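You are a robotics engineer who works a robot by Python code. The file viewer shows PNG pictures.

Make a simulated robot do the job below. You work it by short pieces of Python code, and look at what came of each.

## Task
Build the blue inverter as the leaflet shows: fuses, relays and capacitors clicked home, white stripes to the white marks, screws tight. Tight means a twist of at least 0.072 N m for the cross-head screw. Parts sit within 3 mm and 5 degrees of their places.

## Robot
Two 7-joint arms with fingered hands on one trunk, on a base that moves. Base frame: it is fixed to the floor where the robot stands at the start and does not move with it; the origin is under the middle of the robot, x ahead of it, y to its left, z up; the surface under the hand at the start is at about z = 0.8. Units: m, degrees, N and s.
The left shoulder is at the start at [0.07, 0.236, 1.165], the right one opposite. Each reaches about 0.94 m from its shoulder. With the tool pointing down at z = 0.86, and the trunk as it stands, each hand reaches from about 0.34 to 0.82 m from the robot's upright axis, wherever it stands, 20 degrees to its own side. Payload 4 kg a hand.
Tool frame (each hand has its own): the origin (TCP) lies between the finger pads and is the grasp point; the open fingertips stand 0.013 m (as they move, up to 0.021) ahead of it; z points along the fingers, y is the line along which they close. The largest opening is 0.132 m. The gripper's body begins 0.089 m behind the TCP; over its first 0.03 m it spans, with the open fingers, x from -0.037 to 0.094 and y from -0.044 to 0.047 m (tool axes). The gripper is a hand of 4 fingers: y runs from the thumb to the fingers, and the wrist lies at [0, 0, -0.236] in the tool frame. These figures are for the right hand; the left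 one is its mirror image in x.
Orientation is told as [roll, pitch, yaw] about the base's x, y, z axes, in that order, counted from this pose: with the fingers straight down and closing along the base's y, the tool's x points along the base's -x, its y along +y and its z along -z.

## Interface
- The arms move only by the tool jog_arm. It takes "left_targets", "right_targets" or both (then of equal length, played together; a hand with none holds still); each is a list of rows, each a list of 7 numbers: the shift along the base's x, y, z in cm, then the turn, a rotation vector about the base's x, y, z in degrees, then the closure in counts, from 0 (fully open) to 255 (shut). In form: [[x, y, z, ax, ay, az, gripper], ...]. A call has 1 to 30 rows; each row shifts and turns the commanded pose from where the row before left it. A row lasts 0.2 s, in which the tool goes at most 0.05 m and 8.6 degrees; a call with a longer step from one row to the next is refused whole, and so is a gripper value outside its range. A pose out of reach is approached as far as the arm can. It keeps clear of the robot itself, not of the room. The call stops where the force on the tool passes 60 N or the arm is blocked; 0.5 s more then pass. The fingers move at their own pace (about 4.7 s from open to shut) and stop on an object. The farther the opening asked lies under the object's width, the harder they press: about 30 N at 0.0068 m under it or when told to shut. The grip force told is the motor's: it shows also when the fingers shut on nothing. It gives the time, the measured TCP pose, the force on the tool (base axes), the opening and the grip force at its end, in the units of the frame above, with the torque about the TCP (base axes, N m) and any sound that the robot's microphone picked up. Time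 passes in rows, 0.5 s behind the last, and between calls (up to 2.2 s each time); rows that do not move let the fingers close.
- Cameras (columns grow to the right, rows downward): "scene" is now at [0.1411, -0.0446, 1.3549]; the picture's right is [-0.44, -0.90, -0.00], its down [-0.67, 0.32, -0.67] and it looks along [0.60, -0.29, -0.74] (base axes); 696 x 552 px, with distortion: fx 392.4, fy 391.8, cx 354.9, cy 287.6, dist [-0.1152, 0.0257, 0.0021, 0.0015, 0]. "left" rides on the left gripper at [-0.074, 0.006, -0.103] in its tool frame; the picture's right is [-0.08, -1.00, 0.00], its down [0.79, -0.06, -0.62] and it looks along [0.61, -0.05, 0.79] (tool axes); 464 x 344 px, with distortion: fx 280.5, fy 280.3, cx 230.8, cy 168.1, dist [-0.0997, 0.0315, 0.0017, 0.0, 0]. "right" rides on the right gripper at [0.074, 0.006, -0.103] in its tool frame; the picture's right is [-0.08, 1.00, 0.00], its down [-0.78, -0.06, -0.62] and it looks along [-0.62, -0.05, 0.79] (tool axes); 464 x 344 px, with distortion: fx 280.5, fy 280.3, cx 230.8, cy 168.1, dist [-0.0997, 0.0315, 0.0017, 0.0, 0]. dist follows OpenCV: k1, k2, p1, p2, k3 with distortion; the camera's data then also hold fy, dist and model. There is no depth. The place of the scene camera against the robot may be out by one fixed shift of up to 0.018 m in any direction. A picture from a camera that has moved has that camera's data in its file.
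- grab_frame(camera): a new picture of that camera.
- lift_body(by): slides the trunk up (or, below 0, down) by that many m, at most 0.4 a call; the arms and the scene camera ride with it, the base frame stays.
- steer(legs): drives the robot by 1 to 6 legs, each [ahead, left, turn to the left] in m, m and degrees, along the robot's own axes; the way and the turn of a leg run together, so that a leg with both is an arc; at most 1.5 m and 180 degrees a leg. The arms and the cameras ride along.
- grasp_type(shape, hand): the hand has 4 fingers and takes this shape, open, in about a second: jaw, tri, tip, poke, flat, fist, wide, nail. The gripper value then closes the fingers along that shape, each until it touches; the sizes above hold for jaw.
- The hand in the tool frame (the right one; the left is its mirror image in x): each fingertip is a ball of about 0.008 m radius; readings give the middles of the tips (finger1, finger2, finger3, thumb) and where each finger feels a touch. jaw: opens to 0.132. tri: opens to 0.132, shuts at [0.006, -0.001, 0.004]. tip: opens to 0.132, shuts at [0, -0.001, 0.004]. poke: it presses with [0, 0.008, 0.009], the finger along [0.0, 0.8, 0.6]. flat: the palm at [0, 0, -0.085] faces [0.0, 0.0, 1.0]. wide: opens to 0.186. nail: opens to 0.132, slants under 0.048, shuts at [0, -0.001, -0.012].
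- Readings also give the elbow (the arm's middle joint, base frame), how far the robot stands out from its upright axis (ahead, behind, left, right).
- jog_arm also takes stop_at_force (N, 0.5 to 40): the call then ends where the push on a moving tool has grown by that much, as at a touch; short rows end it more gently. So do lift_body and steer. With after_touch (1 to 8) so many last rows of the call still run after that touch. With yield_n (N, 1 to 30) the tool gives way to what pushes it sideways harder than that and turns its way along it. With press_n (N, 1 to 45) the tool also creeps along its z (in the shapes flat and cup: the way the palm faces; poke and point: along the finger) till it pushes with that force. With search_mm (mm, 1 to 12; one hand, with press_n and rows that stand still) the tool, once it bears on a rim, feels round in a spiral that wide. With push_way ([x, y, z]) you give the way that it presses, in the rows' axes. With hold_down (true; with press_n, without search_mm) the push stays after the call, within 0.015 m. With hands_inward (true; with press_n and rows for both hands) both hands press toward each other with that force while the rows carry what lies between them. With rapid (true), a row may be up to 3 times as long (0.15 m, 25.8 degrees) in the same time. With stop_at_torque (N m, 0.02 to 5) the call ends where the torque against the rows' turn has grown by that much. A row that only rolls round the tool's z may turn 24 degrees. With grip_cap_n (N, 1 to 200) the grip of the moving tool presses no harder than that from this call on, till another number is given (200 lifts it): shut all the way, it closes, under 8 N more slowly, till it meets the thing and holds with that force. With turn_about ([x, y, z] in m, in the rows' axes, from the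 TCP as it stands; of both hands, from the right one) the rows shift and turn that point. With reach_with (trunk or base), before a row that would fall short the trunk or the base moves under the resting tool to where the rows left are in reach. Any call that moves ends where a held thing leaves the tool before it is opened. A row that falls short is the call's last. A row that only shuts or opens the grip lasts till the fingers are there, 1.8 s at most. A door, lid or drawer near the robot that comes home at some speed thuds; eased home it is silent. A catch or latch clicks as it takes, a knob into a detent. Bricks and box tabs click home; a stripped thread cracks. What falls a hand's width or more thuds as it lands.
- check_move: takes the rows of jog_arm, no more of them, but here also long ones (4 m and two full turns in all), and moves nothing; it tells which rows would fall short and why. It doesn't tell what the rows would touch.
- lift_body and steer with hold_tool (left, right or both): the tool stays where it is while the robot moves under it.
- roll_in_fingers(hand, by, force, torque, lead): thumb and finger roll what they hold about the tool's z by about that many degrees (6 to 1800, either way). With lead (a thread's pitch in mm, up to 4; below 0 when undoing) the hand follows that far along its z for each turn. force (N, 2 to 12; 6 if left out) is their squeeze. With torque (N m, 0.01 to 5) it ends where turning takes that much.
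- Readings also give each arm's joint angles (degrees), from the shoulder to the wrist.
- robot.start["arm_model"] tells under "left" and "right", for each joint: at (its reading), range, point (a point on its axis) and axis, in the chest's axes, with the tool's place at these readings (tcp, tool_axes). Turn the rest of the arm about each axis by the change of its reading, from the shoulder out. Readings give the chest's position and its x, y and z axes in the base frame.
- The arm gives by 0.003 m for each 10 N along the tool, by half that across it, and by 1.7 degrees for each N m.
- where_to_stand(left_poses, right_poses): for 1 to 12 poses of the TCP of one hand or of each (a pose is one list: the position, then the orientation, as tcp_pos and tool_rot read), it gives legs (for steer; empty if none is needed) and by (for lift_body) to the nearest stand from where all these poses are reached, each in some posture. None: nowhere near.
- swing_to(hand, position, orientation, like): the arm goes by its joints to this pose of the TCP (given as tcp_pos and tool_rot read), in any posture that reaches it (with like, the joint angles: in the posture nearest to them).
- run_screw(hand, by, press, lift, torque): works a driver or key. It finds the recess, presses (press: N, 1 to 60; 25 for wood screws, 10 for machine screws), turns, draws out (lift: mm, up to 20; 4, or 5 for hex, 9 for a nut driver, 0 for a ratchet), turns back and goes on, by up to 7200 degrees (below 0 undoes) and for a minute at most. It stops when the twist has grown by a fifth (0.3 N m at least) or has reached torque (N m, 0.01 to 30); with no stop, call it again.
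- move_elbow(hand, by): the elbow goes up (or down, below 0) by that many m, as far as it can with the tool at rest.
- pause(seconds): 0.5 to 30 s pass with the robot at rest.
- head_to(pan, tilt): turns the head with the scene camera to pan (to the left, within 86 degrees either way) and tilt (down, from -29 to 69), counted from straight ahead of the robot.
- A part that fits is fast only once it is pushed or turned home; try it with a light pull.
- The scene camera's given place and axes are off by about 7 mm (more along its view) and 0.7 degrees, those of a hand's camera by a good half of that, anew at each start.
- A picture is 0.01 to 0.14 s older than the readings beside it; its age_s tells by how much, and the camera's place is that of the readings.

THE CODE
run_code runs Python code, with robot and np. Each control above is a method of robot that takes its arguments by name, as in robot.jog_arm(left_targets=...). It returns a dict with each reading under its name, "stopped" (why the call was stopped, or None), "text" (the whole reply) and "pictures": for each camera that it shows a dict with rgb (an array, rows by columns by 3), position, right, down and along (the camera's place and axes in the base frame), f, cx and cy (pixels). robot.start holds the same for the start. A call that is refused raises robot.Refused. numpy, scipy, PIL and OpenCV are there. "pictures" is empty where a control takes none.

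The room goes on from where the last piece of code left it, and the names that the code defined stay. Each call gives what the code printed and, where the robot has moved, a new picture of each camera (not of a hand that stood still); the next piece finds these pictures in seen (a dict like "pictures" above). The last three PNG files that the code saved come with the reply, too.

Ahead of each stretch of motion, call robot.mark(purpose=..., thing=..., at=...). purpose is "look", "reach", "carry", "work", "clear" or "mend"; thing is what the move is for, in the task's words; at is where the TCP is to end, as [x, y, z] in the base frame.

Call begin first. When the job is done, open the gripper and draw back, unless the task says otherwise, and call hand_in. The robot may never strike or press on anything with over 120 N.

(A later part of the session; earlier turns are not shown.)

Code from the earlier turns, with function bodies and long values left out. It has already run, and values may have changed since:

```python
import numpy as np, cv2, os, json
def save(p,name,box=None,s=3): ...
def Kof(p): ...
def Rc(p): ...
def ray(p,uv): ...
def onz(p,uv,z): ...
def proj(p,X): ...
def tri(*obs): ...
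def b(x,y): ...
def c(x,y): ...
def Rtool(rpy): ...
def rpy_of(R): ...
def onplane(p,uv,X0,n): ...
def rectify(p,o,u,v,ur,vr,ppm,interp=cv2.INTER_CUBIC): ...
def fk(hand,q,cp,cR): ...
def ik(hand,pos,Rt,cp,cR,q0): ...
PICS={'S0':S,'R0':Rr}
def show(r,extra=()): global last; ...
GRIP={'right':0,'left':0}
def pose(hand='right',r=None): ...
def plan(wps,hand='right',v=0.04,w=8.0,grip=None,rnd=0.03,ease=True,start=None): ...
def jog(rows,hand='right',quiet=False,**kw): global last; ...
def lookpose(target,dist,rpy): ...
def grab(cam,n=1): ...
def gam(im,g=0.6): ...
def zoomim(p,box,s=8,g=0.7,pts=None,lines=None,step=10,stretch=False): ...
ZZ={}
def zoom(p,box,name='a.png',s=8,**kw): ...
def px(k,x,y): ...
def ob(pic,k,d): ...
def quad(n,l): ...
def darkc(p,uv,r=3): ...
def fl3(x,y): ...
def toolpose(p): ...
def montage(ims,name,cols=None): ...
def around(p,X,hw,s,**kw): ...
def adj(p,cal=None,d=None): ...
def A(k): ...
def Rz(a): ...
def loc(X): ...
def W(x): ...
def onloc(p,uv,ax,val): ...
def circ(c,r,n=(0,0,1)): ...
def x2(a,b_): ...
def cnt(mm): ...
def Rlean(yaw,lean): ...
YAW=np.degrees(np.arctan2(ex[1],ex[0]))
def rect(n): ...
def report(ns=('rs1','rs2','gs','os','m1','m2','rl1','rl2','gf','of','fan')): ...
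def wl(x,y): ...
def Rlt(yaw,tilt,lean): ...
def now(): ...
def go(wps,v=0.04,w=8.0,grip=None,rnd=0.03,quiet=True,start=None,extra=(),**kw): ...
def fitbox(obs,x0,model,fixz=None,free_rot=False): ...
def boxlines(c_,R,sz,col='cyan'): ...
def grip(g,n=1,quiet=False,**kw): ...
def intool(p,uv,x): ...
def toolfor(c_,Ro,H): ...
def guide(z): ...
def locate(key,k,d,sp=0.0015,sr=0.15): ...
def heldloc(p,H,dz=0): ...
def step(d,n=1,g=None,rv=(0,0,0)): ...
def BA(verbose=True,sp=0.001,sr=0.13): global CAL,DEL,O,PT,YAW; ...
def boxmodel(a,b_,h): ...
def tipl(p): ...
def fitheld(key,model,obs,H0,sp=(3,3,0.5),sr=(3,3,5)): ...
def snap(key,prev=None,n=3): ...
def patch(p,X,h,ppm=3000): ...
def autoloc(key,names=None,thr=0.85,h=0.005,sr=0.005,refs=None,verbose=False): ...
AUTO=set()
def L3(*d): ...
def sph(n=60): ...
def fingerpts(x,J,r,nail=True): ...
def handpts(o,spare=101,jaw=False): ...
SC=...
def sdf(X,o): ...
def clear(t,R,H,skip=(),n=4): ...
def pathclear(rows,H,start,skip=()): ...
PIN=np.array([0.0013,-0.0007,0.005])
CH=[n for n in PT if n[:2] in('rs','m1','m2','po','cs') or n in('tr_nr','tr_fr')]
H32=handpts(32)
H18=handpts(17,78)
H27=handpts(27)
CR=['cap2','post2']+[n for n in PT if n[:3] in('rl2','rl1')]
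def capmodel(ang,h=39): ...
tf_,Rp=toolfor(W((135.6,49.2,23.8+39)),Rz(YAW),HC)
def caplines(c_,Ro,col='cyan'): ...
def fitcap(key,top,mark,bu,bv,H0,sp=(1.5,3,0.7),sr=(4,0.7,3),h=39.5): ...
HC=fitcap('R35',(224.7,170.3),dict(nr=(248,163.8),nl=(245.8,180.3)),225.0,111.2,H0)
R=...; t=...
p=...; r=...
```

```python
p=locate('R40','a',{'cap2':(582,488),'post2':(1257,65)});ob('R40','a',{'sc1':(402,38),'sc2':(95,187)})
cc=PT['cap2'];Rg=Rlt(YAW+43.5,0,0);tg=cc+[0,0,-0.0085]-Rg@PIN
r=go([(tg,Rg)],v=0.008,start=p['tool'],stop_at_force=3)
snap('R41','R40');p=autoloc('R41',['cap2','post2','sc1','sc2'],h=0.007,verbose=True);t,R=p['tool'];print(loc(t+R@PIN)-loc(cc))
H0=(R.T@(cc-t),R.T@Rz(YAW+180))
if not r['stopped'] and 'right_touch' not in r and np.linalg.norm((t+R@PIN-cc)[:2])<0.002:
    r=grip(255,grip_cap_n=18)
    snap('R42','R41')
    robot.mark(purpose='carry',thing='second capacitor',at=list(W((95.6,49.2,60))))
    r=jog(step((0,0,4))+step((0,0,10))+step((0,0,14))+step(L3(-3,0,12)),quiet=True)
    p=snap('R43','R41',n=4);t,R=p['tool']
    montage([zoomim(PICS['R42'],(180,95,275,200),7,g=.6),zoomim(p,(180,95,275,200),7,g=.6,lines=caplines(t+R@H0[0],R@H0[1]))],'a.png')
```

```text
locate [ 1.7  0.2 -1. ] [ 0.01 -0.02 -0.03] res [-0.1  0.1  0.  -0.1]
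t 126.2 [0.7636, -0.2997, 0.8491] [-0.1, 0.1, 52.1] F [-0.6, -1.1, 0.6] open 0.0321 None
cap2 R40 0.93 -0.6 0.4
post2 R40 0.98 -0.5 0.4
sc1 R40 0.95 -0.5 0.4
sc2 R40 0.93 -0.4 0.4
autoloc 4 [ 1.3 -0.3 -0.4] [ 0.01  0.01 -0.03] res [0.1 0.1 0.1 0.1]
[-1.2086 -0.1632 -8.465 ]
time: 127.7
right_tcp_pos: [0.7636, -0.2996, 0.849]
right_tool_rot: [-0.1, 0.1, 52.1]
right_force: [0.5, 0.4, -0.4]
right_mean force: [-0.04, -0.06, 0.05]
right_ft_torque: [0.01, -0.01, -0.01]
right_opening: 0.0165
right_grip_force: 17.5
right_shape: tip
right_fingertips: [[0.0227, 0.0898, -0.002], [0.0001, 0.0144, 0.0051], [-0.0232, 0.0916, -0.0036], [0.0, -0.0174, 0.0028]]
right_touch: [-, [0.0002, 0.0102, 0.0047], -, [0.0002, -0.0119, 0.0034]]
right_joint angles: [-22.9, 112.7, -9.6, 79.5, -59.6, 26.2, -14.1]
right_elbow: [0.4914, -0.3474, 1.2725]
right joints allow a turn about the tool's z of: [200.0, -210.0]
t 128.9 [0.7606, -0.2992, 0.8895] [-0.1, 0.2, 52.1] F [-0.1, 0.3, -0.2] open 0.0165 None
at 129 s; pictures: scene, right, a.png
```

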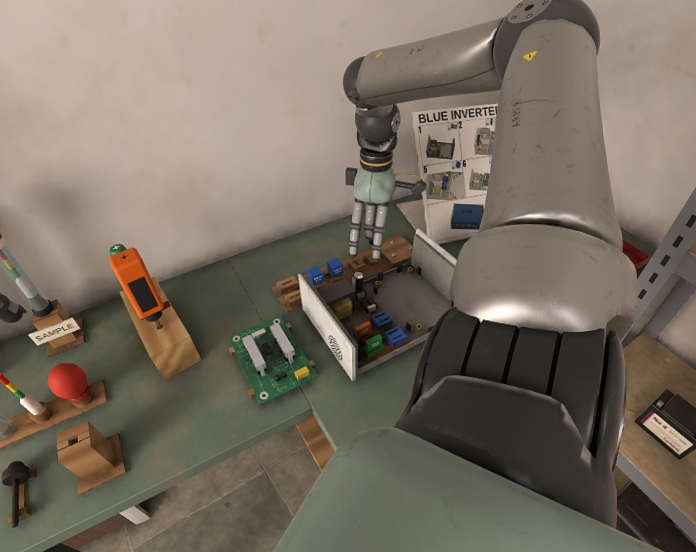

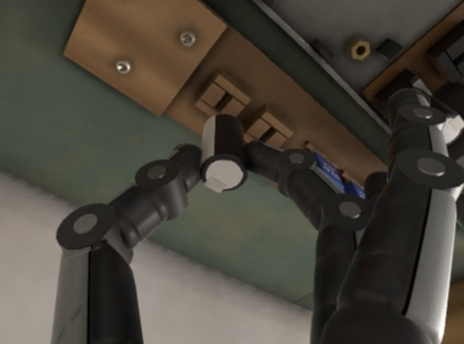

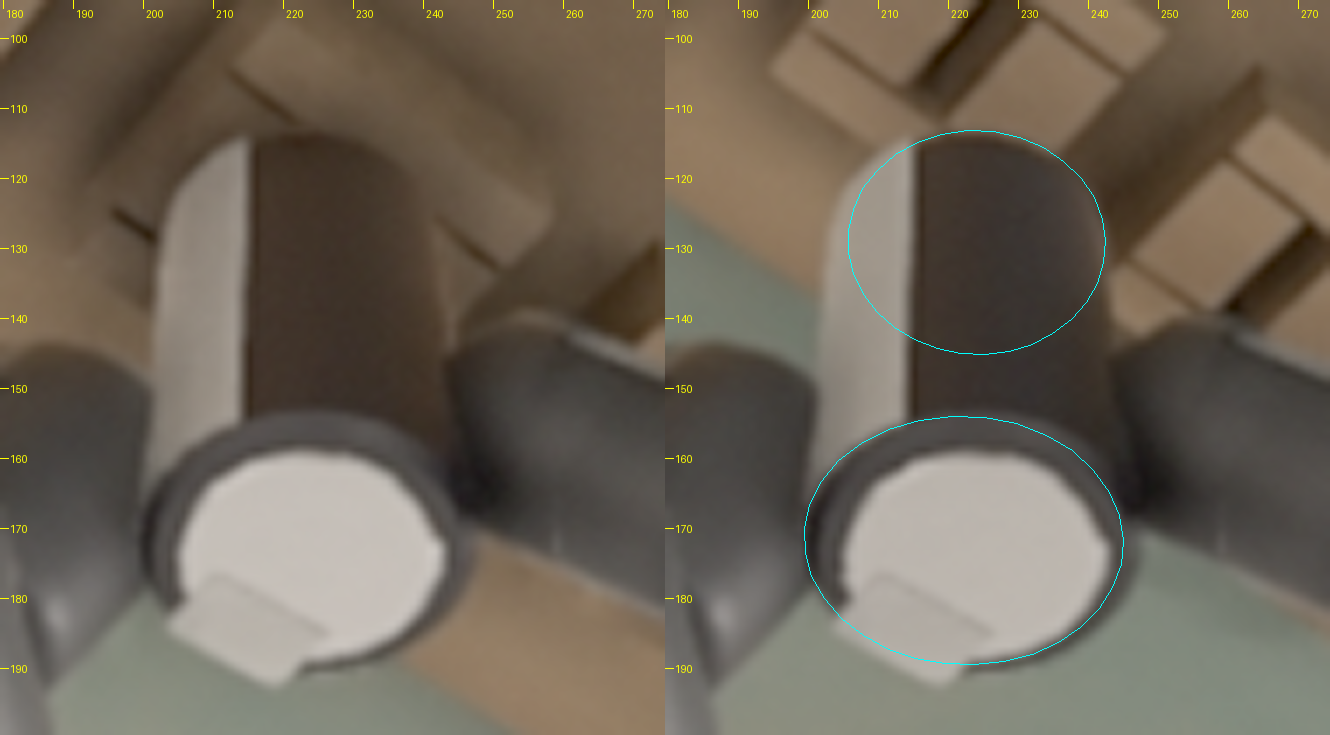

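```python
HC2=fitcap('R43',(224.0,174.0),dict(nr=(218.8,192.8),nl=(203.2,184.5)),222.7,113.6,H0)
tf_,Rp=toolfor(W((95.6,49.3,23.8+39.5)),Rz(YAW),HC2);print(loc(tf_),rpy_of(Rp),clear(tf_,Rp,H27))
SC.pop('cap2');tp=tf_+[0,0,0.017];st=now()
HP={**H18,'part':np.vstack([circ([0,0,z],10.5) for z in (10,25,38)]+[[[0,0,47]]])}
rows=plan([(W((165,-10,118)),Rlt(YAW+100,0,0)),(W((98,20,112)),Rlt(YAW+195,0,0)),(tp+L3(-0.002,-0.003,0.018),Rp),(tp,Rp)],v=0.02,w=8.4,rnd=0.015,start=st)
tx=robot.check_move(right_targets=rows)['text'];pc=pathclear(rows,HP,st);print(len(rows),tx,pc)
if tx.startswith('every') and pc[0][0]>4:
    r=jog(rows);snap('R44',n=4);CH=[n for n in CH if not n.startswith(('cs2','m2'))];p=autoloc('R44',verbose=True);heldloc(p,HC2,39.5);t,R=p['tool']
    zoom(p,(90,10,400,240),'a.png',s=4.5,lines=caplines(t+R@HC2[0],R@HC2[1])+caplines(W((135.7,49.2,63.3)),np.eye(3),'yellow')[:1],pts=[PT[n] for n in CH],g=.55)
```

```text
cap fit [-0.5  0.8 -0.7  2.3  0.5 -1.9] [-0.1  0.4  0.4 -0.3 -0.3 -0.4 -0.1  0.3]
[96.2756 48.8152 59.1718] [   2.2748   -0.3645 -129.8542] [(9.7, 'f2', 'capA'), (9.7, 'th', 'coil'), (13.3, 'th', 'trafo'), (20.3, 'f2', 'cs')]
25 every row is in reach
right fingertips at the last pose, as now bent (base frame): [[0.706, -0.265, 0.876], [0.64, -0.239, 0.871], [0.675, -0.299, 0.876], [0.615, -0.219, 0.872]] [(5.2, 'part', 'cs', 24), (9.9, 'part', 'cs', 23), (18.8, 'part', 'cs', 22), (20.3, 'part', 'capA', 21)]
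time: 134.4
right_tcp_pos: [0.6283, -0.2302, 0.8751]
right_tool_rot: [2.2, -0.5, -129.9]
right_force: [-0.2, 0.3, 0.3]
right_ft_torque: [0.0, -0.03, -0.03]
right_opening: 0.0165
right_grip_force: 18.0
right_shape: tip
right_fingertips: [[0.0228, 0.0807, 0.0033], [0.0001, 0.0144, 0.0051], [-0.023, 0.0793, 0.0033], [0.0, -0.0174, 0.0028]]
right_touch: [-, [-0.0002, 0.0098, 0.0055], -, [0.0003, -0.0123, 0.0029]]
right_joint angles: [-6.7, 135.1, -34.0, 120.4, -34.8, 18.9, -162.2]
right_elbow: [0.4289, -0.3126, 1.3954]
right joints allow a turn about the tool's z of: [340.0, -10.0]
m1_nl R5 0.87 -0.9 0.1
m1_fl R5 0.89 4.6 -0.6
post1 R4 0.94 -0.2 -0.6
cs1_nl R5 0.92 -0.2 -0.4
autoloc 4 [ 0.2  0.3 -0.2] [-0.    0.   -0.06] res [1.2 7.5 0.2 0.1]
held top [94.6 49.6 79.6] bottom [94.5 49.4 40.1] rot [-0.2  0.2 -0.1]
at 134 s; pictures: scene, right, a.png
```

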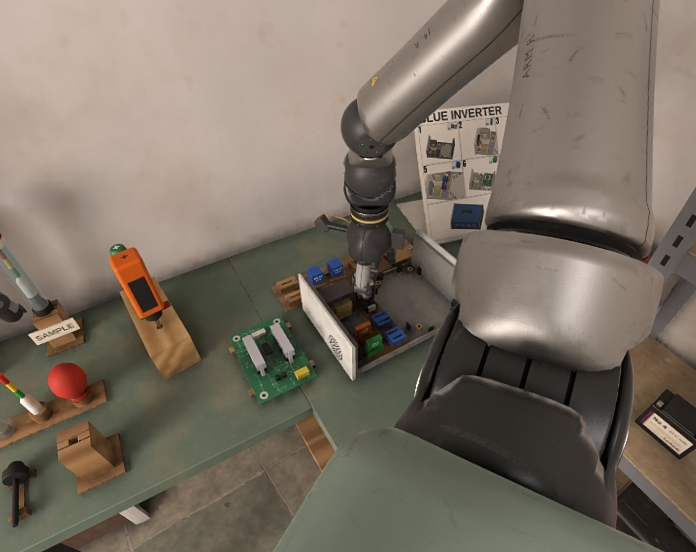

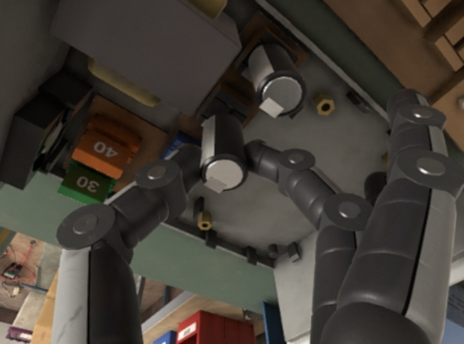

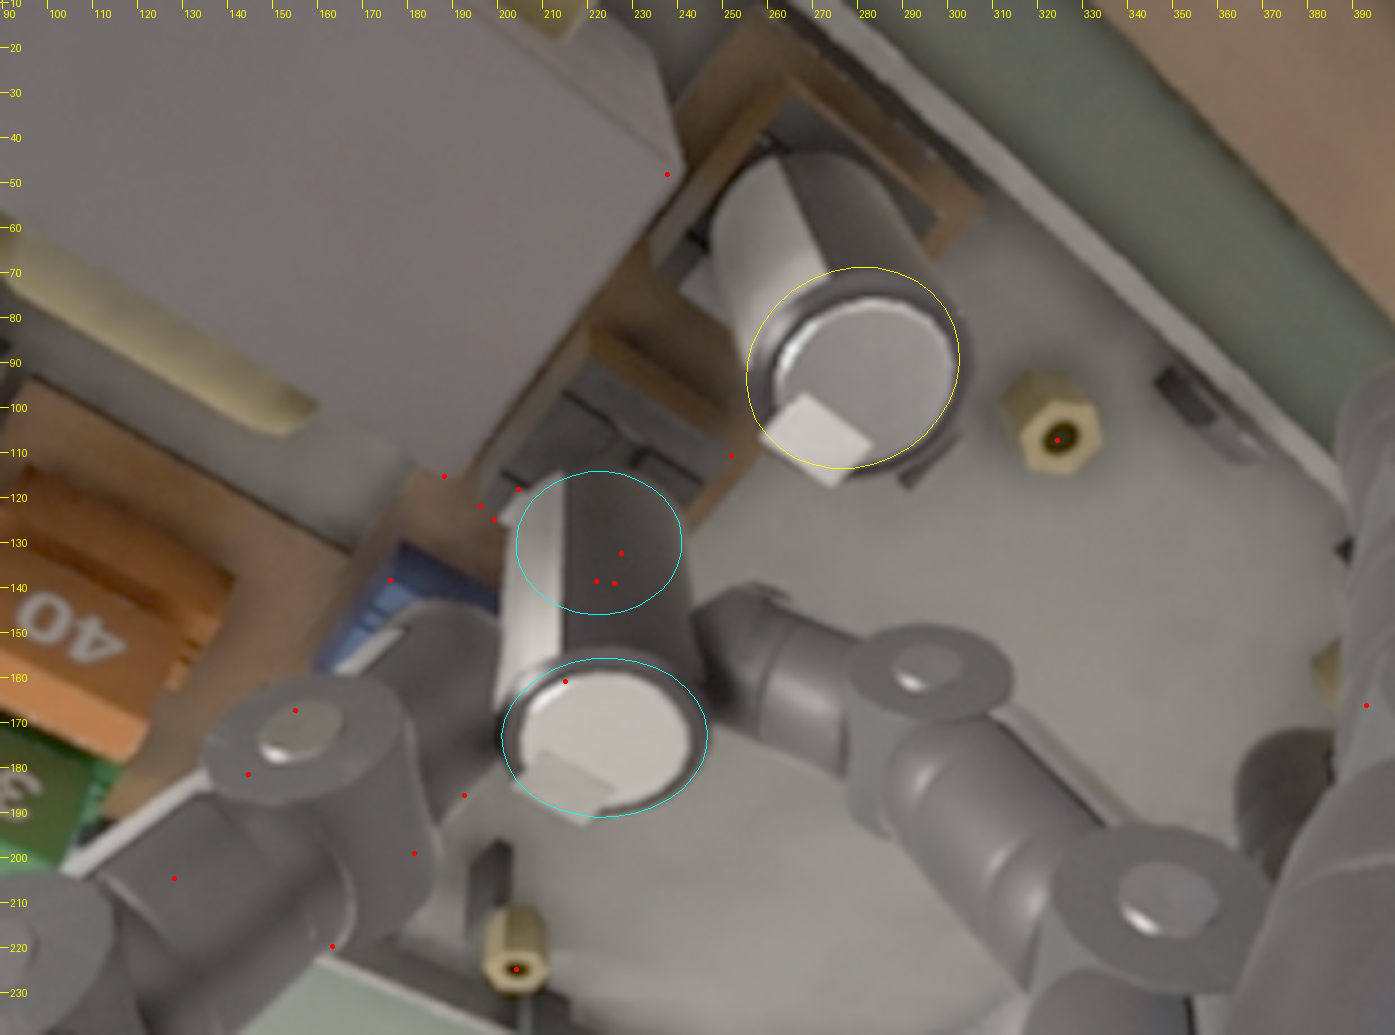

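```python
p=locate('R44','a',{'post1':(516,969),'post2':(1061,437),'cs1_fr':(730,452),'m1_nl':(497,518)});AUTO.discard('R44');heldloc(p,HC2,39.5)
print('slot far end',onloc(p,px('a',636,441),2,23.8),'capA',onloc(p,px('a',866,381),2,63.3))
t1,Rp=toolfor(W((95.7,49.3,23.8+39.5+12)),Rz(YAW),HC2)
r=go([(t1,Rp),(t1-[0,0,0.0075],Rp)],v=0.002,w=1.2,rnd=0.001,start=p['tool'],stop_at_force=8,quiet=False)
snap('R45');p=autoloc('R45',['post1','post2','cs1_fr'],verbose=True);heldloc(p,HC2,39.5);t,R=p['tool']
zoom(p,(170,60,340,240),'a.png',s=6,lines=caplines(t+R@HC2[0],R@HC2[1]),pts=[PT[n] for n in CH],g=.55)
```

```text
locate [-0.3 -0.  -0.5] [ 0.01 -0.03 -0.04] res [-0.5 -0.3  0.1 -0.1 -0.3  0.1  0.7  0.2]
held top [94.  49.3 79.3] bottom [93.9 49.2 39.8] rot [-0.2  0.1 -0.1]
slot far end [102.2405  48.7874  23.8   ] capA [135.3193  47.4431  63.3   ]
time: 136.3
right_tcp_pos: [0.6297, -0.2307, 0.8672]
right_tool_rot: [2.2, -0.5, -129.9]
right_force: [0.0, 0.4, 3.3]
right_ft_torque: [-0.01, 0.06, 0.0]
right_opening: 0.0164
right_grip_force: 18.1
right_shape: tip
right_fingertips: [[0.0228, 0.0807, 0.0033], [0.0001, 0.0144, 0.0051], [-0.023, 0.0793, 0.0033], [0.0, -0.0174, 0.0028]]
right_touch: [-, [-0.0001, 0.0099, 0.0049], -, [-0.0006, -0.0114, 0.0029]]
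right_joint angles: [-8.0, 133.9, -33.6, 119.7, -34.5, 17.8, -162.3]
right_elbow: [0.4385, -0.3104, 1.3866]
right joints allow a turn about the tool's z of: [340.0, -10.0]
post1 R44 0.97 -0.5 -0.9
post2 R44 0.99 0.2 -0.8
cs1_fr R44 0.95 -1.4 -2.2
autoloc 3 [-0.2  0.4 -0.8] [-0.01  0.01 -0.01] res [0.1 0.2 2.9]
held top [95.8 49.  69.5] bottom [95.8 48.8 30. ] rot [-0.2  0.1 -0.1]
at 136 s; pictures: scene, right, a.png
```

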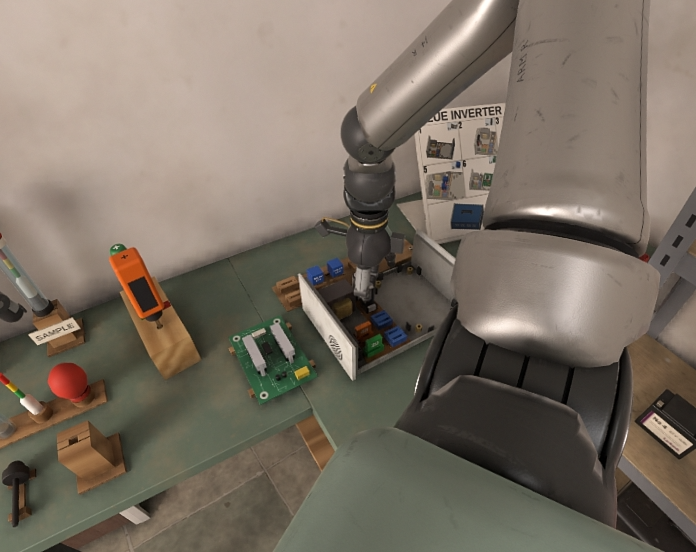

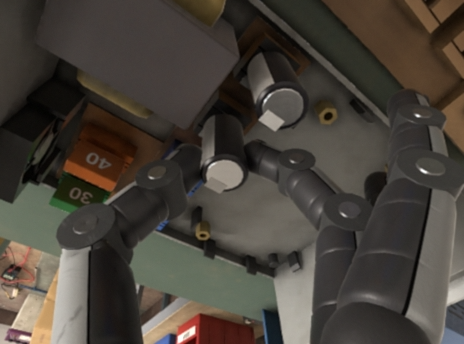

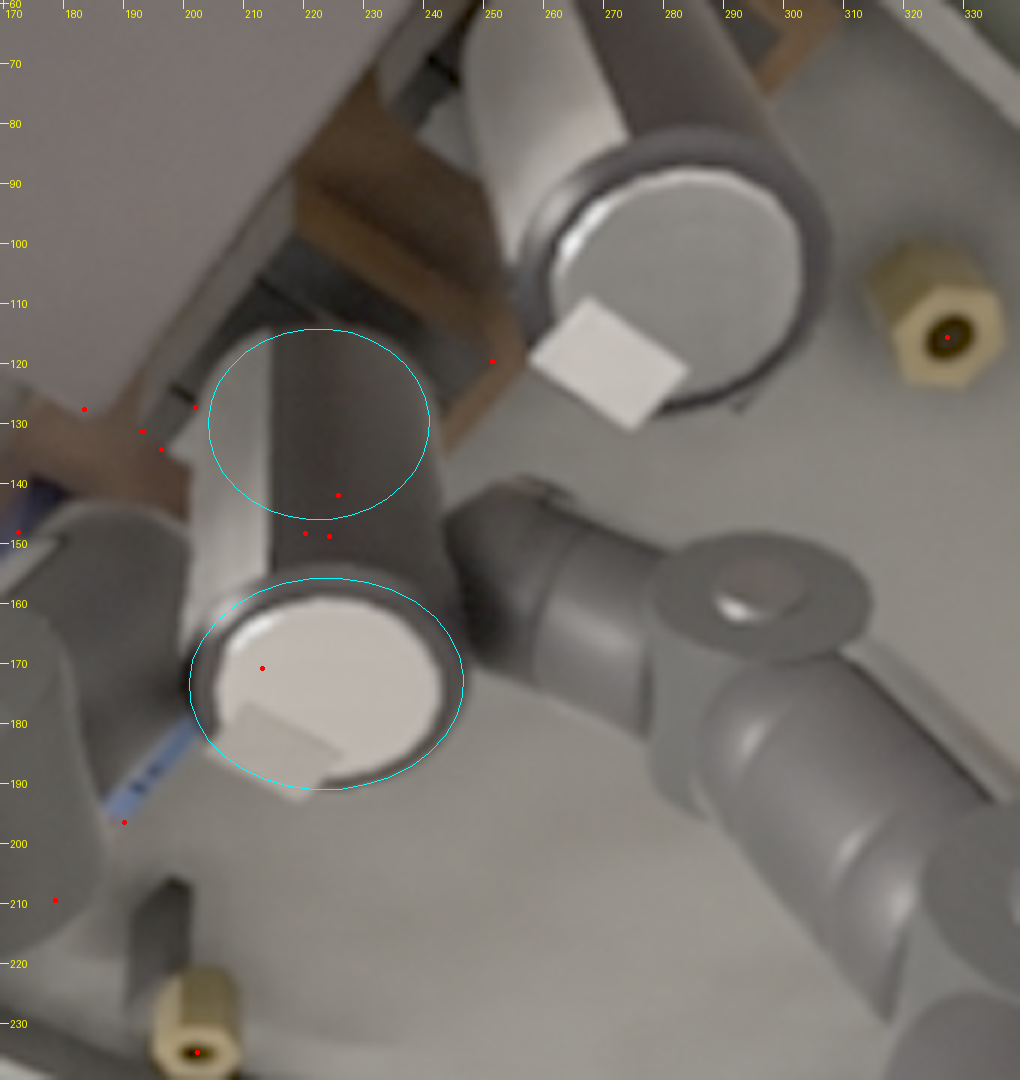

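```python
robot.mark(purpose='work',thing='click the second capacitor home',at=list(tf_))
r=jog(step((0,0,0),7),press_n=18,push_way=[0,0,-1])
snap('R46');p=autoloc('R46',['post1','post2']);heldloc(p,HC2,39.5);t,R=p['tool']
zoom(p,(170,60,340,240),'a.png',s=6,lines=caplines(t+R@HC2[0],R@HC2[1])+caplines(W((95.7,49.2,63.3)),np.eye(3),'yellow'),g=.55)
SC['capB']=((95.7,49.2),10.6,64)
H38=handpts(38);H33=handpts(33);H23=handpts(23,78)
for yaw in (-90,0,90,180):
    R=Rlt(YAW+yaw,0,0);print(yaw)
    for nm,c_,skip,add in [('rl1',(219.6,102,29),('rl1',),None),('rl1 alone',(219.6,102,29),('rl1','rl2'),None),('rl2',(219.7,55,29),('rl2',),None),('rl2 alone',(219.7,55,29),('rl1','rl2'),None),('far',(50.3,49.2,45),(),None),('far 2nd',(50.3,49.2,45),(),5),('near',(5,49.2,45),(),None),('near 2nd',(5,49.2,45),(),50.3)]:
        if add: SC['tmp']=((add-13,36,0),(add+13,62.3,52))
        t=W(c_)-R@PIN;print('   ',nm,clear(t,R,H38 if c_[0]>200 else H33,skip,2),clear(t,R,H23,skip,1));SC.pop('tmp',None)
```

```text
time: 137.8
right_tcp_pos: [0.63, -0.2296, 0.8583]
right_tool_rot: [2.3, -0.5, -130.0]
right_force: [-3.2, -1.3, 18.6]
right_mean force: [-1.15, 0.19, 10.03]
right_ft_torque: [0.0, 0.01, -0.02]
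right_opening: 0.0176
right_grip_force: 17.9
right_shape: tip
right_fingertips: [[0.0228, 0.0807, 0.0033], [-0.0003, 0.0148, 0.0041], [-0.023, 0.0793, 0.0033], [0.0005, -0.0174, 0.002]]
right_touch: [-, [-0.0004, 0.01, 0.0051], -, [0.0002, -0.0122, 0.0031]]
right_joint angles: [-9.2, 132.8, -33.2, 119.2, -34.4, 16.8, -162.4]
right_elbow: [0.4406, -0.3135, 1.3808]
right joints allow a turn about the tool's z of: [340.0, -10.0]
heard: snap
autoloc 2 [ 0.1 -0.  -1.5] [ 0.01 -0.03 -0.01] res [0.1 0.1]
held top [95.7 49.1 62.2] bottom [95.7 48.9 22.7] rot [-0.2 -0.  -0.1]
-90
    rl1 [(12.4, 'th', 'coil'), (15.3, 'f2', 'rack')] [(14.8, 'th', 'coil')]
    rl1 alone [(12.4, 'th', 'coil'), (15.3, 'f2', 'rack')] [(14.8, 'th', 'coil')]
    rl2 [(15.3, 'f2', 'rack'), (16.2, 'th', 'capA')] [(15.4, 'f2', 'rack')]
    rl2 alone [(15.3, 'f2', 'rack'), (16.2, 'th', 'capA')] [(15.4, 'f2', 'rack')]
    far [(-9.1, 'f2', 'capB'), (-0.2, 'f1', 'trafo')] [(-6.8, 'f2', 'capB')]
    far 2nd [(-9.1, 'f2', 'capB'), (-3.7, 'th', 'tmp')] [(-6.8, 'f2', 'capB')]
    near [(-4.1, 'f1', 'trafo'), (2.1, 'f1', 'capB')] [(5.9, 'f1', 'capB')]
    near 2nd [(-5.4, 'f2', 'tmp'), (-4.1, 'f1', 'trafo')] [(-3.2, 'f2', 'tmp')]
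0
    rl1 [(-4.4, 'th', 'rl2'), (8.2, 'f2', 'hold')] [(0.5, 'th', 'rl2')]
    rl1 alone [(8.2, 'f2', 'hold'), (15.3, 'f2', 'rack')] [(8.0, 'f1', 'hold')]
    rl2 [(-6.4, 'f2', 'rl1'), (15.3, 'f2', 'rack')] [(-2.1, 'f2', 'rl1')]
    rl2 alone [(15.3, 'f2', 'rack'), (17.2, 'th', 'rack')] [(8.2, 'f1', 'hold')]
    far [(-3.6, 'f1', 'lpanel'), (-3.6, 'f3', 'lpanel')] [(-8.3, 'f1', 'fan')]
    far 2nd [(-3.6, 'f1', 'lpanel'), (-3.6, 'f3', 'lpanel')] [(-8.3, 'f1', 'fan')]
    near [(-3.6, 'f1', 'lpanel'), (-3.6, 'f3', 'lpanel')] [(-8.3, 'f3', 'fan')]
    near 2nd [(-3.6, 'f1', 'lpanel'), (-3.6, 'f3', 'lpanel')] [(-8.3, 'f3', 'fan')]
90
    rl1 [(-18.8, 'f3', 'trafo'), (-13.8, 'f1', 'trafo')] [(-11.0, 'f3', 'coil')]
    rl1 alone [(-18.8, 'f3', 'trafo'), (-13.8, 'f1', 'trafo')] [(-11.0, 'f3', 'coil')]
    rl2 [(-12.8, 'f3', 'trafo'), (-4.2, 'f1', 'capA')] [(-8.3, 'f3', 'trafo')]
    rl2 alone [(-12.8, 'f3', 'trafo'), (-4.2, 'f1', 'capA')] [(-8.3, 'f3', 'trafo')]
    far [(-4.9, 'th', 'capB'), (9.4, 'f2', 'rs')] [(-3.5, 'th', 'capB')]
    far 2nd [(-5.4, 'f2', 'tmp'), (-4.9, 'th', 'capB')] [(-3.5, 'th', 'capB')]
    near [(11.1, 'th', 'rs'), (13.3, 'f2', 'rs')] [(10.0, 'f2', 'rs')]
    near 2nd [(-3.7, 'th', 'tmp'), (11.1, 'th', 'rs')] [(-0.3, 'th', 'tmp')]
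180
    rl1 [(-6.4, 'f2', 'rl2'), (7.7, 'th', 'hold')] [(-2.1, 'f2', 'rl2')]
    rl1 alone [(7.7, 'th', 'hold'), (15.3, 'f2', 'rack')] [(12.5, 'th', 'hold')]
    rl2 [(-4.4, 'th', 'rl1'), (15.3, 'f2', 'rack')] [(0.5, 'th', 'rl1')]
    rl2 alone [(15.3, 'f2', 'rack'), (17.2, 'th', 'rack')] [(15.4, 'f2', 'rack')]
    far [(2.8, 'th', 'ofuse'), (11.9, 'th', 'fs')] [(5.9, 'th', 'ofuse')]
    far 2nd [(2.8, 'th', 'ofuse'), (11.9, 'th', 'fs')] [(5.9, 'th', 'ofuse')]
    near [(0.1, 'th', 'gfuse'), (11.9, 'th', 'fs')] [(3.9, 'th', 'gfuse')]
    near 2nd [(0.1, 'th', 'gfuse'), (11.9, 'th', 'fs')] [(3.9, 'th', 'gfuse')]
at 138 s; pictures: scene, right, a.png
```

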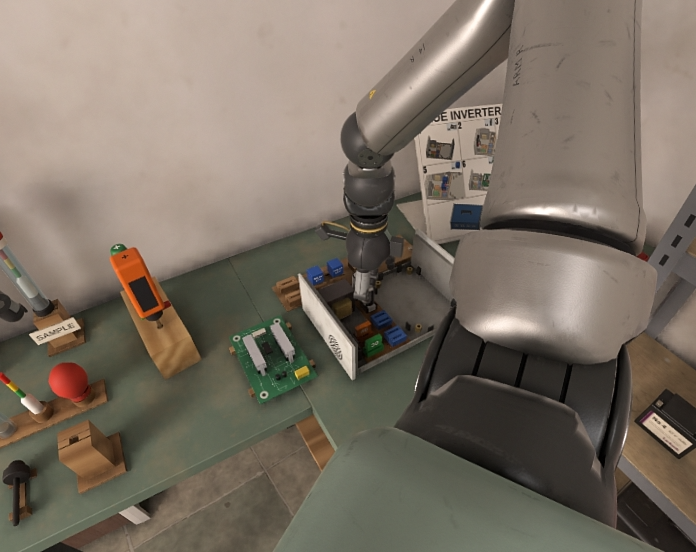

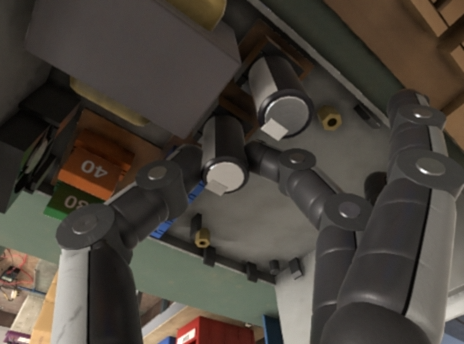

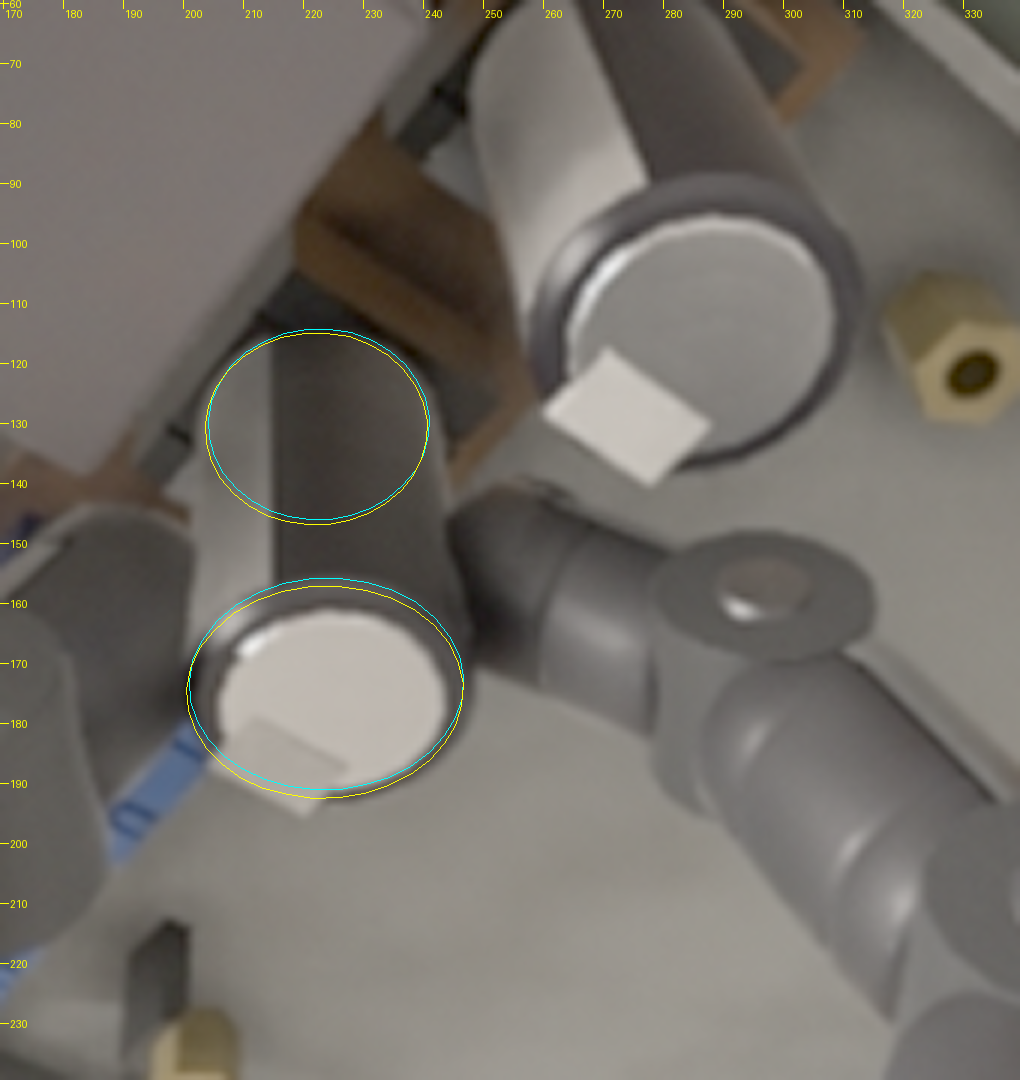

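```python
robot.mark(purpose='work',thing='light pull on the second capacitor',at=list(tf_))
r=jog(step((-0.4,0,0))+step((0,0,0),4),quiet=True,press_n=3,push_way=[0,0,1]);print(r.get('right_mean force'),r.get('heard'))
if r['right_force'][2]<-1.2 and r['right_tcp_pos'][2]<0.864:
    robot.mark(purpose='clear',thing='second capacitor',at=list(tf_+[0,0,0.03]))
    r=jog(step((0,0,-0.7),1,g=cnt(30)),quiet=True)
    Rg=Rlt(YAW-90,0,0);tg=W((219.6,102,58))-Rg@PIN
    st=now();rows=plan([(st[0]+[0,0,0.03],st[1]),(W((105,45,118)),Rlt(YAW+205,0,0)),(W((165,60,130)),Rlt(YAW+65,0,0)),(W((219,98,118)),Rlt(YAW-75,0,0)),(W((219.6,102,95)),Rg),(tg,Rg)],v=0.02,w=20,rnd=0.012,start=st)
    for rw in rows[3:]: rw[6]=cnt(39)
    tx=robot.check_move(right_targets=rows)['text'];pc=pathclear(rows,H32,st);print(len(rows),tx,pc)
    if tx.startswith('every') and pc[0][0]>3 and r['right_opening']>0.026:
        robot.mark(purpose='reach',thing='first relay',at=list(W((219.6,102,34))))
        try:
            r=jog(rows,quiet=True);snap('R47',n=4)
        except robot.Refused as e: print('refused',e);GRIP['right']=cnt(30)
```

```text
t 139.0 [0.6298, -0.2301, 0.8612] [2.3, -0.5, -130.1] F [-0.1, -0.5, -3.1] open 0.0169 None
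[0.74, -0.46, -4.76] None
t 140.5 [0.6295, -0.23, 0.8612] [2.3, -0.5, -130.1] F [-0.1, 0.4, 0.5] open 0.031 None
22 every row is in reach
right fingertips at the last pose, as now bent (base frame): [[0.84, -0.125, 0.872], [0.768, -0.158, 0.858], [0.848, -0.17, 0.874], [0.72, -0.165, 0.86]] [(4.2, 'th', 'capB', 0), (14.8, 'f2', 'rl1', 21), (14.9, 'th', 'capB', 1), (18.6, 'f2', 'rl1', 20)]
refused row 3 steps farther than a row can; nothing moved
at 141 s; pictures: scene, right
```

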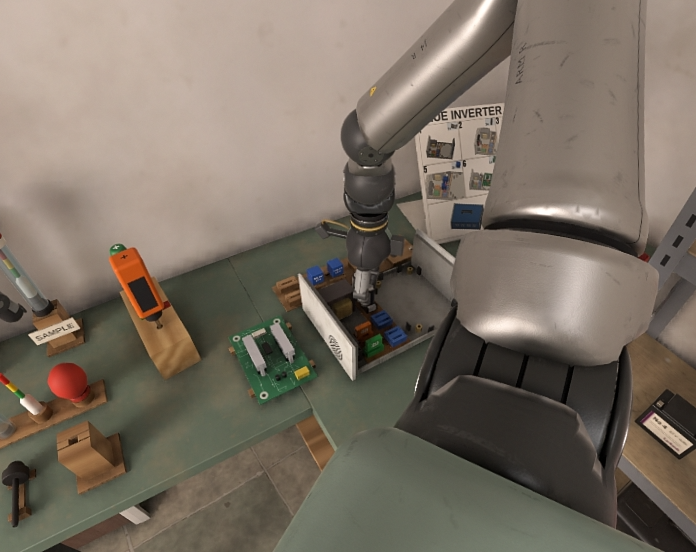

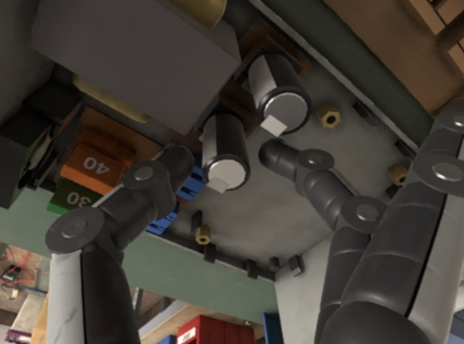

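```python
def jogs(rows,**kw):
    n=-(-len(rows)//30);m=-(-len(rows)//n)
    for i in range(0,len(rows),m):
        r=jog(rows[i:i+m],quiet=True,**kw)
        if r['stopped']: break
    return r
st=now();rows=plan([(st[0]+[0,0,0.028],st[1]),(W((102,47,120)),Rlt(YAW+195,0,0)),(W((160,60,130)),Rlt(YAW+65,0,0)),(W((219,98,115)),Rlt(YAW-60,0,0)),(W((219.6,102,85)),Rg),(tg,Rg)],v=0.02,w=8.5,rnd=0.012,start=st)
for rw in rows[3:]: rw[6]=cnt(39)
pc=pathclear(rows,H32,st);print(len(rows),pc)
if pc[0][0]>2:
    r=jogs(rows);snap('R47',n=4);RL=[n for n in PT if n[:3] in('rl1','rl2')];p=autoloc('R47',RL+['sc1','sc2'],verbose=True)
    zoom(p,(130,60,330,260),'a.png',s=5.5,pts=[PT[n] for n in RL],g=.7)
```

```text
42 [(4.2, 'th', 'capB', 0), (13.8, 'th', 'capB', 1), (14.8, 'f2', 'rl1', 41), (18.5, 'f2', 'rl1', 40)]
t 145.2 [0.6908, -0.2107, 0.9289] [0.4, 0.3, 73.2] F [0.3, -0.5, 0.1] open 0.0386 None
t 149.7 [0.7433, -0.1627, 0.8622] [-0.2, 0.6, -81.8] F [-0.1, -0.3, -0.2] open 0.0386 None
rl2_nl R15 0.97 -1.0 -1.6
rl2_fl R15 0.87 -1.6 -1.9
rl1_nr R15 0.94 -1.4 -0.9
rl1_fr R15 0.9 -1.0 -0.5
autoloc 4 [ 1.2  0.  -1.4] [ 0.04 -0.    0.01] res [0.6 1.3 0.3 0.8]
at 150 s; pictures: scene, right, a.png
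```

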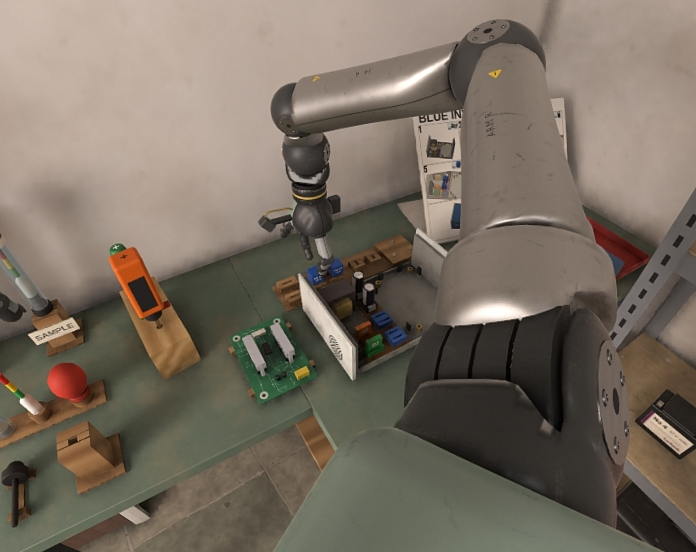

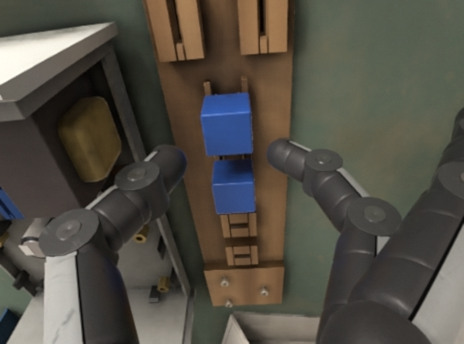

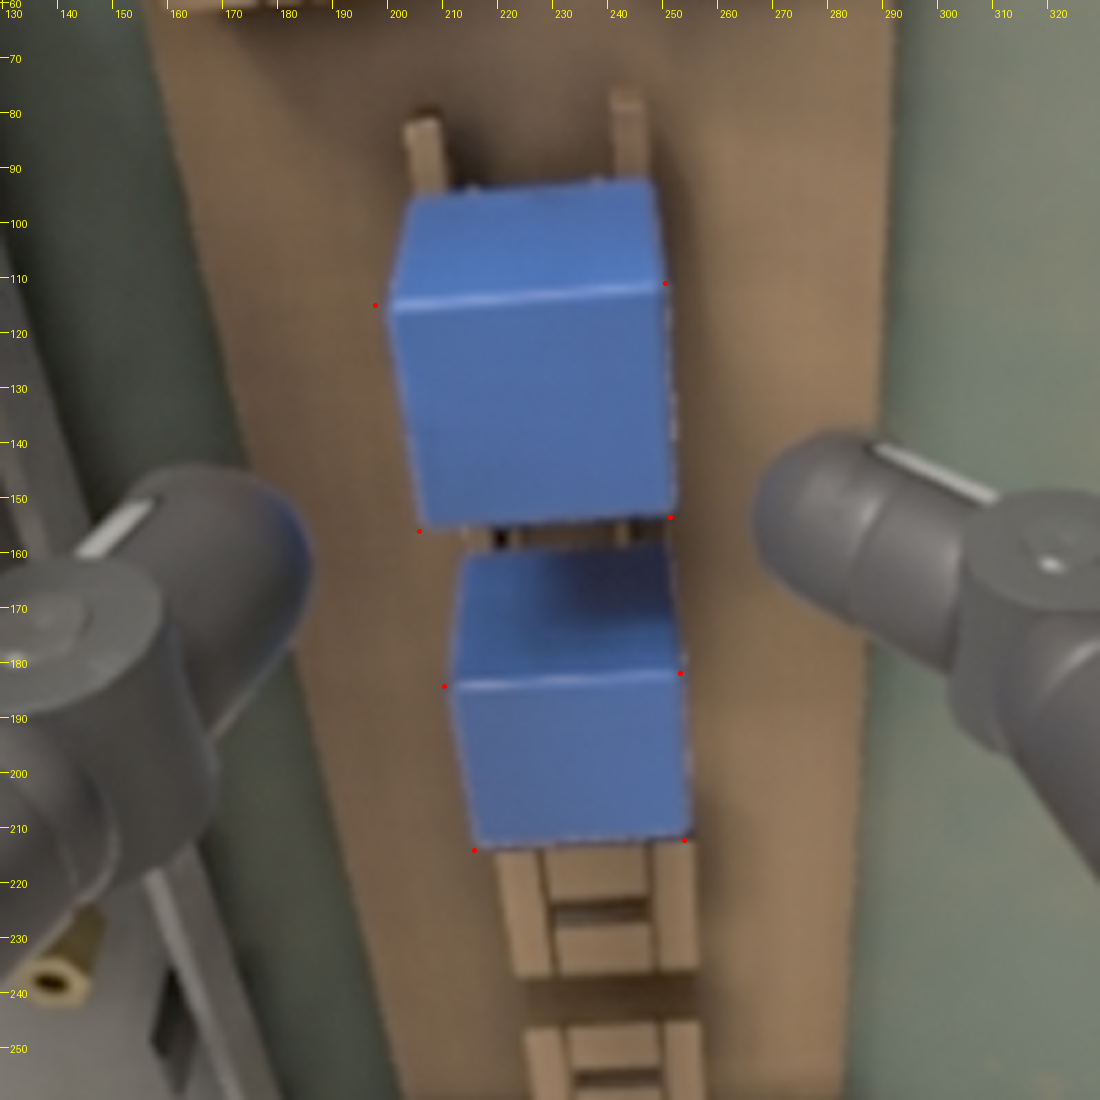

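```python
p=locate('R47','a',{**quad('rl1',[(421,532),(387,306),(665,286),(677,516)]),**quad('rl2',[(476,852),(450,686),(680,673),(692,839)]),'post2':(50,983)});AUTO.discard('R47')
print('foot',onloc(p,px('a',412,197),1,115),onloc(p,px('a',652,178),1,115),'blades',onloc(p,px('a',472,187),2,2),onloc(p,px('a',597,178),2,2))
cc=rect('rl1')[0];tg=cc+[0,0,-0.008]-Rg@PIN
r=go([(tg,Rg)],v=0.008,start=p['tool'],stop_at_force=3)
snap('R48','R47');p=autoloc('R48',RL+['post2']);t,R=p['tool'];print(loc(t+R@PIN)-loc(cc))
H0=(R.T@(cc-t),R.T@Rz(YAW))
if not r['stopped'] and 'right_touch' not in r and np.linalg.norm((t+R@PIN-cc)[:2])<0.0025:
    r=grip(255,grip_cap_n=22)
    snap('R49','R48')
    robot.mark(purpose='carry',thing='first relay',at=list(W((5.1,49.2,48))))
    r=jog(step((0,0,4))+step((0,0,10))+step((0,0,14))+step((0,0,12)),quiet=True)
    p=snap('R50','R48',n=4);t,R=p['tool']
    montage([zoomim(PICS['R49'],(180,95,275,205),7,g=.6),zoomim(p,(180,95,275,205),7,g=.6)],'a.png')
```

```text
locate [ 0.7  0.5 -0.8] [ 0.07 -0.03  0.05] res [ 0.3  0.1  0.3 -0.5 -0.2 -0.   0.7  0.  -0.9  0.1  0.6 -0.1 -1.   0.1  0.8 -0.2 -0.5  0.3]
foot [206.9911 115.      10.8188] [232.5418 115.      10.5853] blades [212.6293 111.9839   2.    ] [226.6477 111.93     2.    ]
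t 151.4 [0.7455, -0.1622, 0.8357] [0.1, -0.1, -81.8] F [0.0, -0.2, 0.5] open 0.0386 None
autoloc 9 [ 0.6 -0.4 -1. ] [0.06 0.01 0.07] res [1.  0.5 0.3 0.3 0.4 0.4 0.2 0.8 0.2]
[ 1.0557  0.0027 -7.4542]
time: 152.9
right_tcp_pos: [0.7449, -0.161, 0.8338]
right_tool_rot: [0.1, -0.1, -81.8]
right_force: [0.6, 1.3, 0.6]
right_mean force: [-0.28, 0.18, 0.01]
right_ft_torque: [-0.01, -0.02, 0.01]
right_opening: 0.022
right_grip_force: 21.9
right_shape: tip
right_fingertips: [[0.0225, 0.093, -0.0047], [-0.0003, 0.0172, 0.0052], [-0.0233, 0.0929, -0.0033], [-0.0006, -0.021, 0.0036]]
right_touch: [-, [0.0003, 0.013, 0.0051], -, [-0.0006, -0.0139, 0.0034]]
right_joint angles: [-42.4, 114.1, 18.7, 89.3, -63.9, 17.7, 136.2]
right_elbow: [0.5187, -0.3102, 1.255]
right joints allow a turn about the tool's z of: [40.0, -330.0]
t 154.2 [0.7462, -0.1612, 0.8724] [0.1, -0.1, -81.8] F [-0.8, -0.1, -0.6] open 0.022 None
at 154 s; pictures: scene, right, a.png
```

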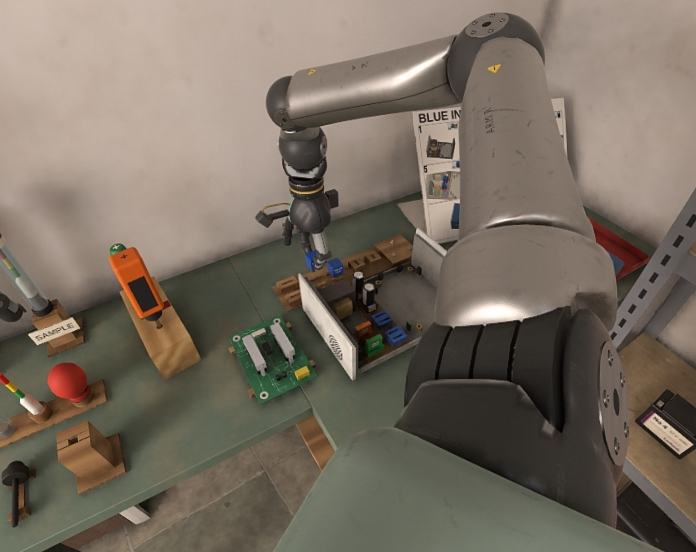

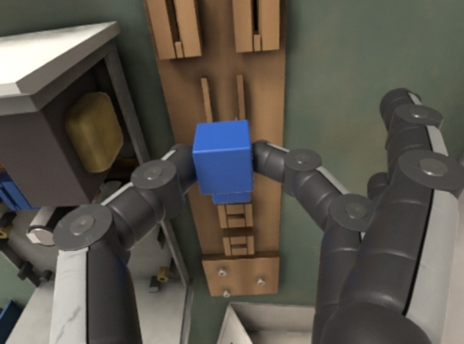

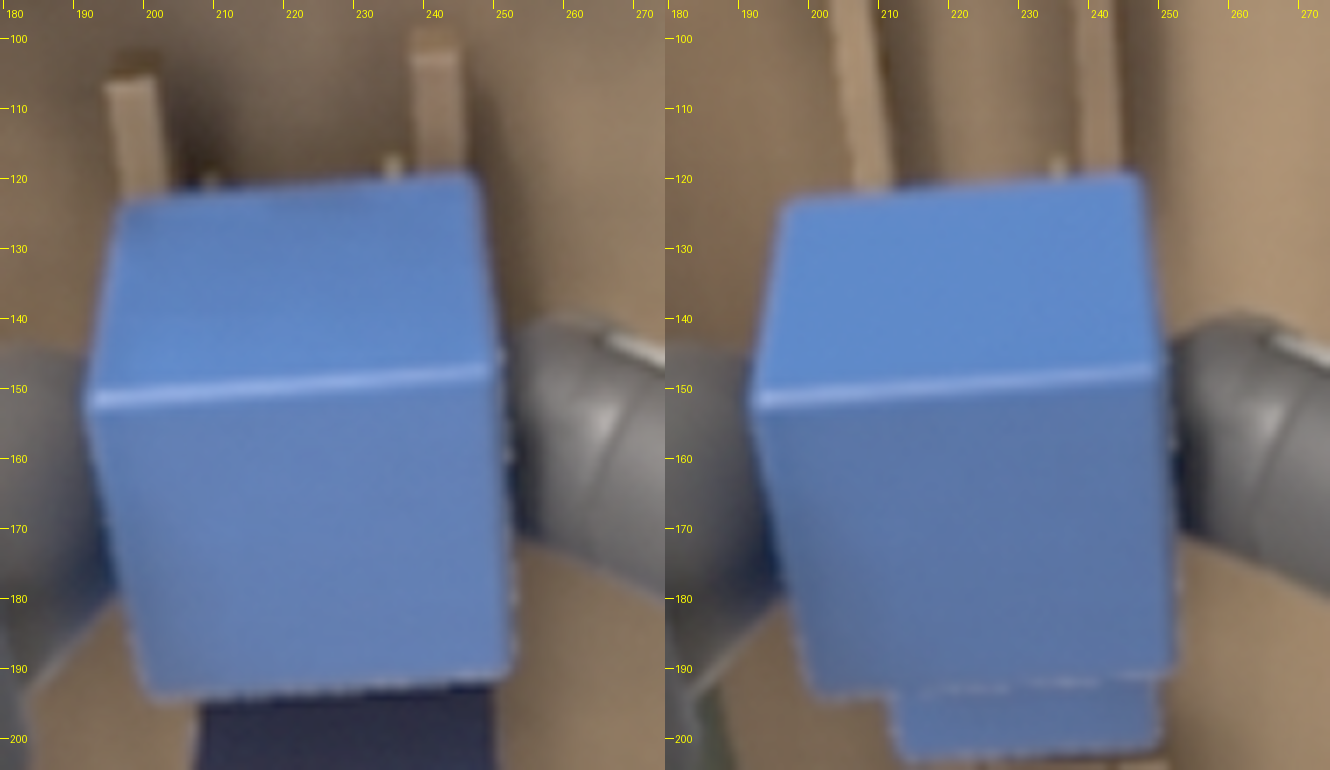

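```python
ZZ['m']=((180,95),7);RM=boxmodel(26,26,26);RM.update(b1=(-7,10,-35),b2=(7,10,-35))
HR=fitheld('R50',RM,{k:px('m',x,y) for k,(x,y) in dict(nl=(84,401),fl=(501,367),fr=(512,679),nr=(145,703),bnl=(115,202),bfl=(477,169),b1=(211,172),b2=(392,155)).items()},H0,sp=(1.5,3,0.8),sr=(4,0.5,5))
tf_,Rp=toolfor(W((5.1,49.2,24.6+26)),Rz(YAW+180),HR);print(loc(tf_),rpy_of(Rp));SC.pop('rl1')
tp=tf_+[0,0,0.018];st=now()
HP={**H23,'part':np.array([[a,b_,z] for a in(-13,14) for b_ in(-14,13) for z in(10,33)])}
rows=plan([(W((205,90,122)),Rlt(YAW-80,0,0)),(W((110,45,128)),Rlt(YAW+10,0,0)),(W((10,45,108)),Rp),(tp,Rp)],v=0.025,w=8.5,rnd=0.018,start=st)
tx=robot.check_move(right_targets=rows)['text'];pc=pathclear(rows,HP,st);print(len(rows),tx,pc)
if tx.startswith('every') and pc[0][0]>4:
    r=jog(rows,quiet=True);snap('R51',n=4);CH=[n for n in PT if n[:2] in('rs','po')]+['os_nr','os_fr','gs_nr','gs_fr'];p=autoloc('R51',verbose=True);heldloc(p,HR,35);t,R=p['tool']
    zoom(p,(70,10,290,210),'a.png',s=6,lines=boxlines(t+R@HR[0],R@HR[1],(26,26,26)),pts=[PT[n] for n in CH],g=.55)
```

```text
held fit [-1.4  1.1 -0.6  1.1 -0.3 -0. ] res [-0.1 -0.  -0.1  0.2  0.3 -0.1  0.   0.1  0.5 -0.4 -0.4  0.2 -0.  -0.2 -0.1  0.1]
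[ 4.3766 49.0853 47.5618] [ 0.9813  0.1427 98.3263]
26 every row is in reach
right fingertips at the last pose, as now bent (base frame): [[0.465, -0.276, 0.865], [0.522, -0.245, 0.863], [0.455, -0.231, 0.866], [0.559, -0.24, 0.864]] [(7.3, 'part', 'rs', 25), (13.3, 'part', 'rs', 24), (16.4, 'f1', 'lpanel', 8), (17.9, 'f1', 'lpanel', 9)]
t 159.7 [0.5387, -0.2426, 0.8678] [1.4, 0.2, 98.2] F [0.9, -0.2, -0.3] open 0.0219 None
rs1_fr R19 0.88 1.7 -0.4
rs2_nr R19 0.92 2.0 -3.1
rs2_fl R31 0.95 2.0 0.2
rs2_fr R31 0.97 1.8 0.5
post1 R4 0.97 1.5 -0.6
autoloc 5 [-1.5  0.8 -1.2] [-0.01  0.04 -0.05] res [0.2 4.7 0.2 1.1 0.2]
held top [ 5.2 49.9 71.1] bottom [ 5.  49.9 36.1] rot [ -0.1  -0.4 179.8]
at 160 s; pictures: scene, right, a.png
```

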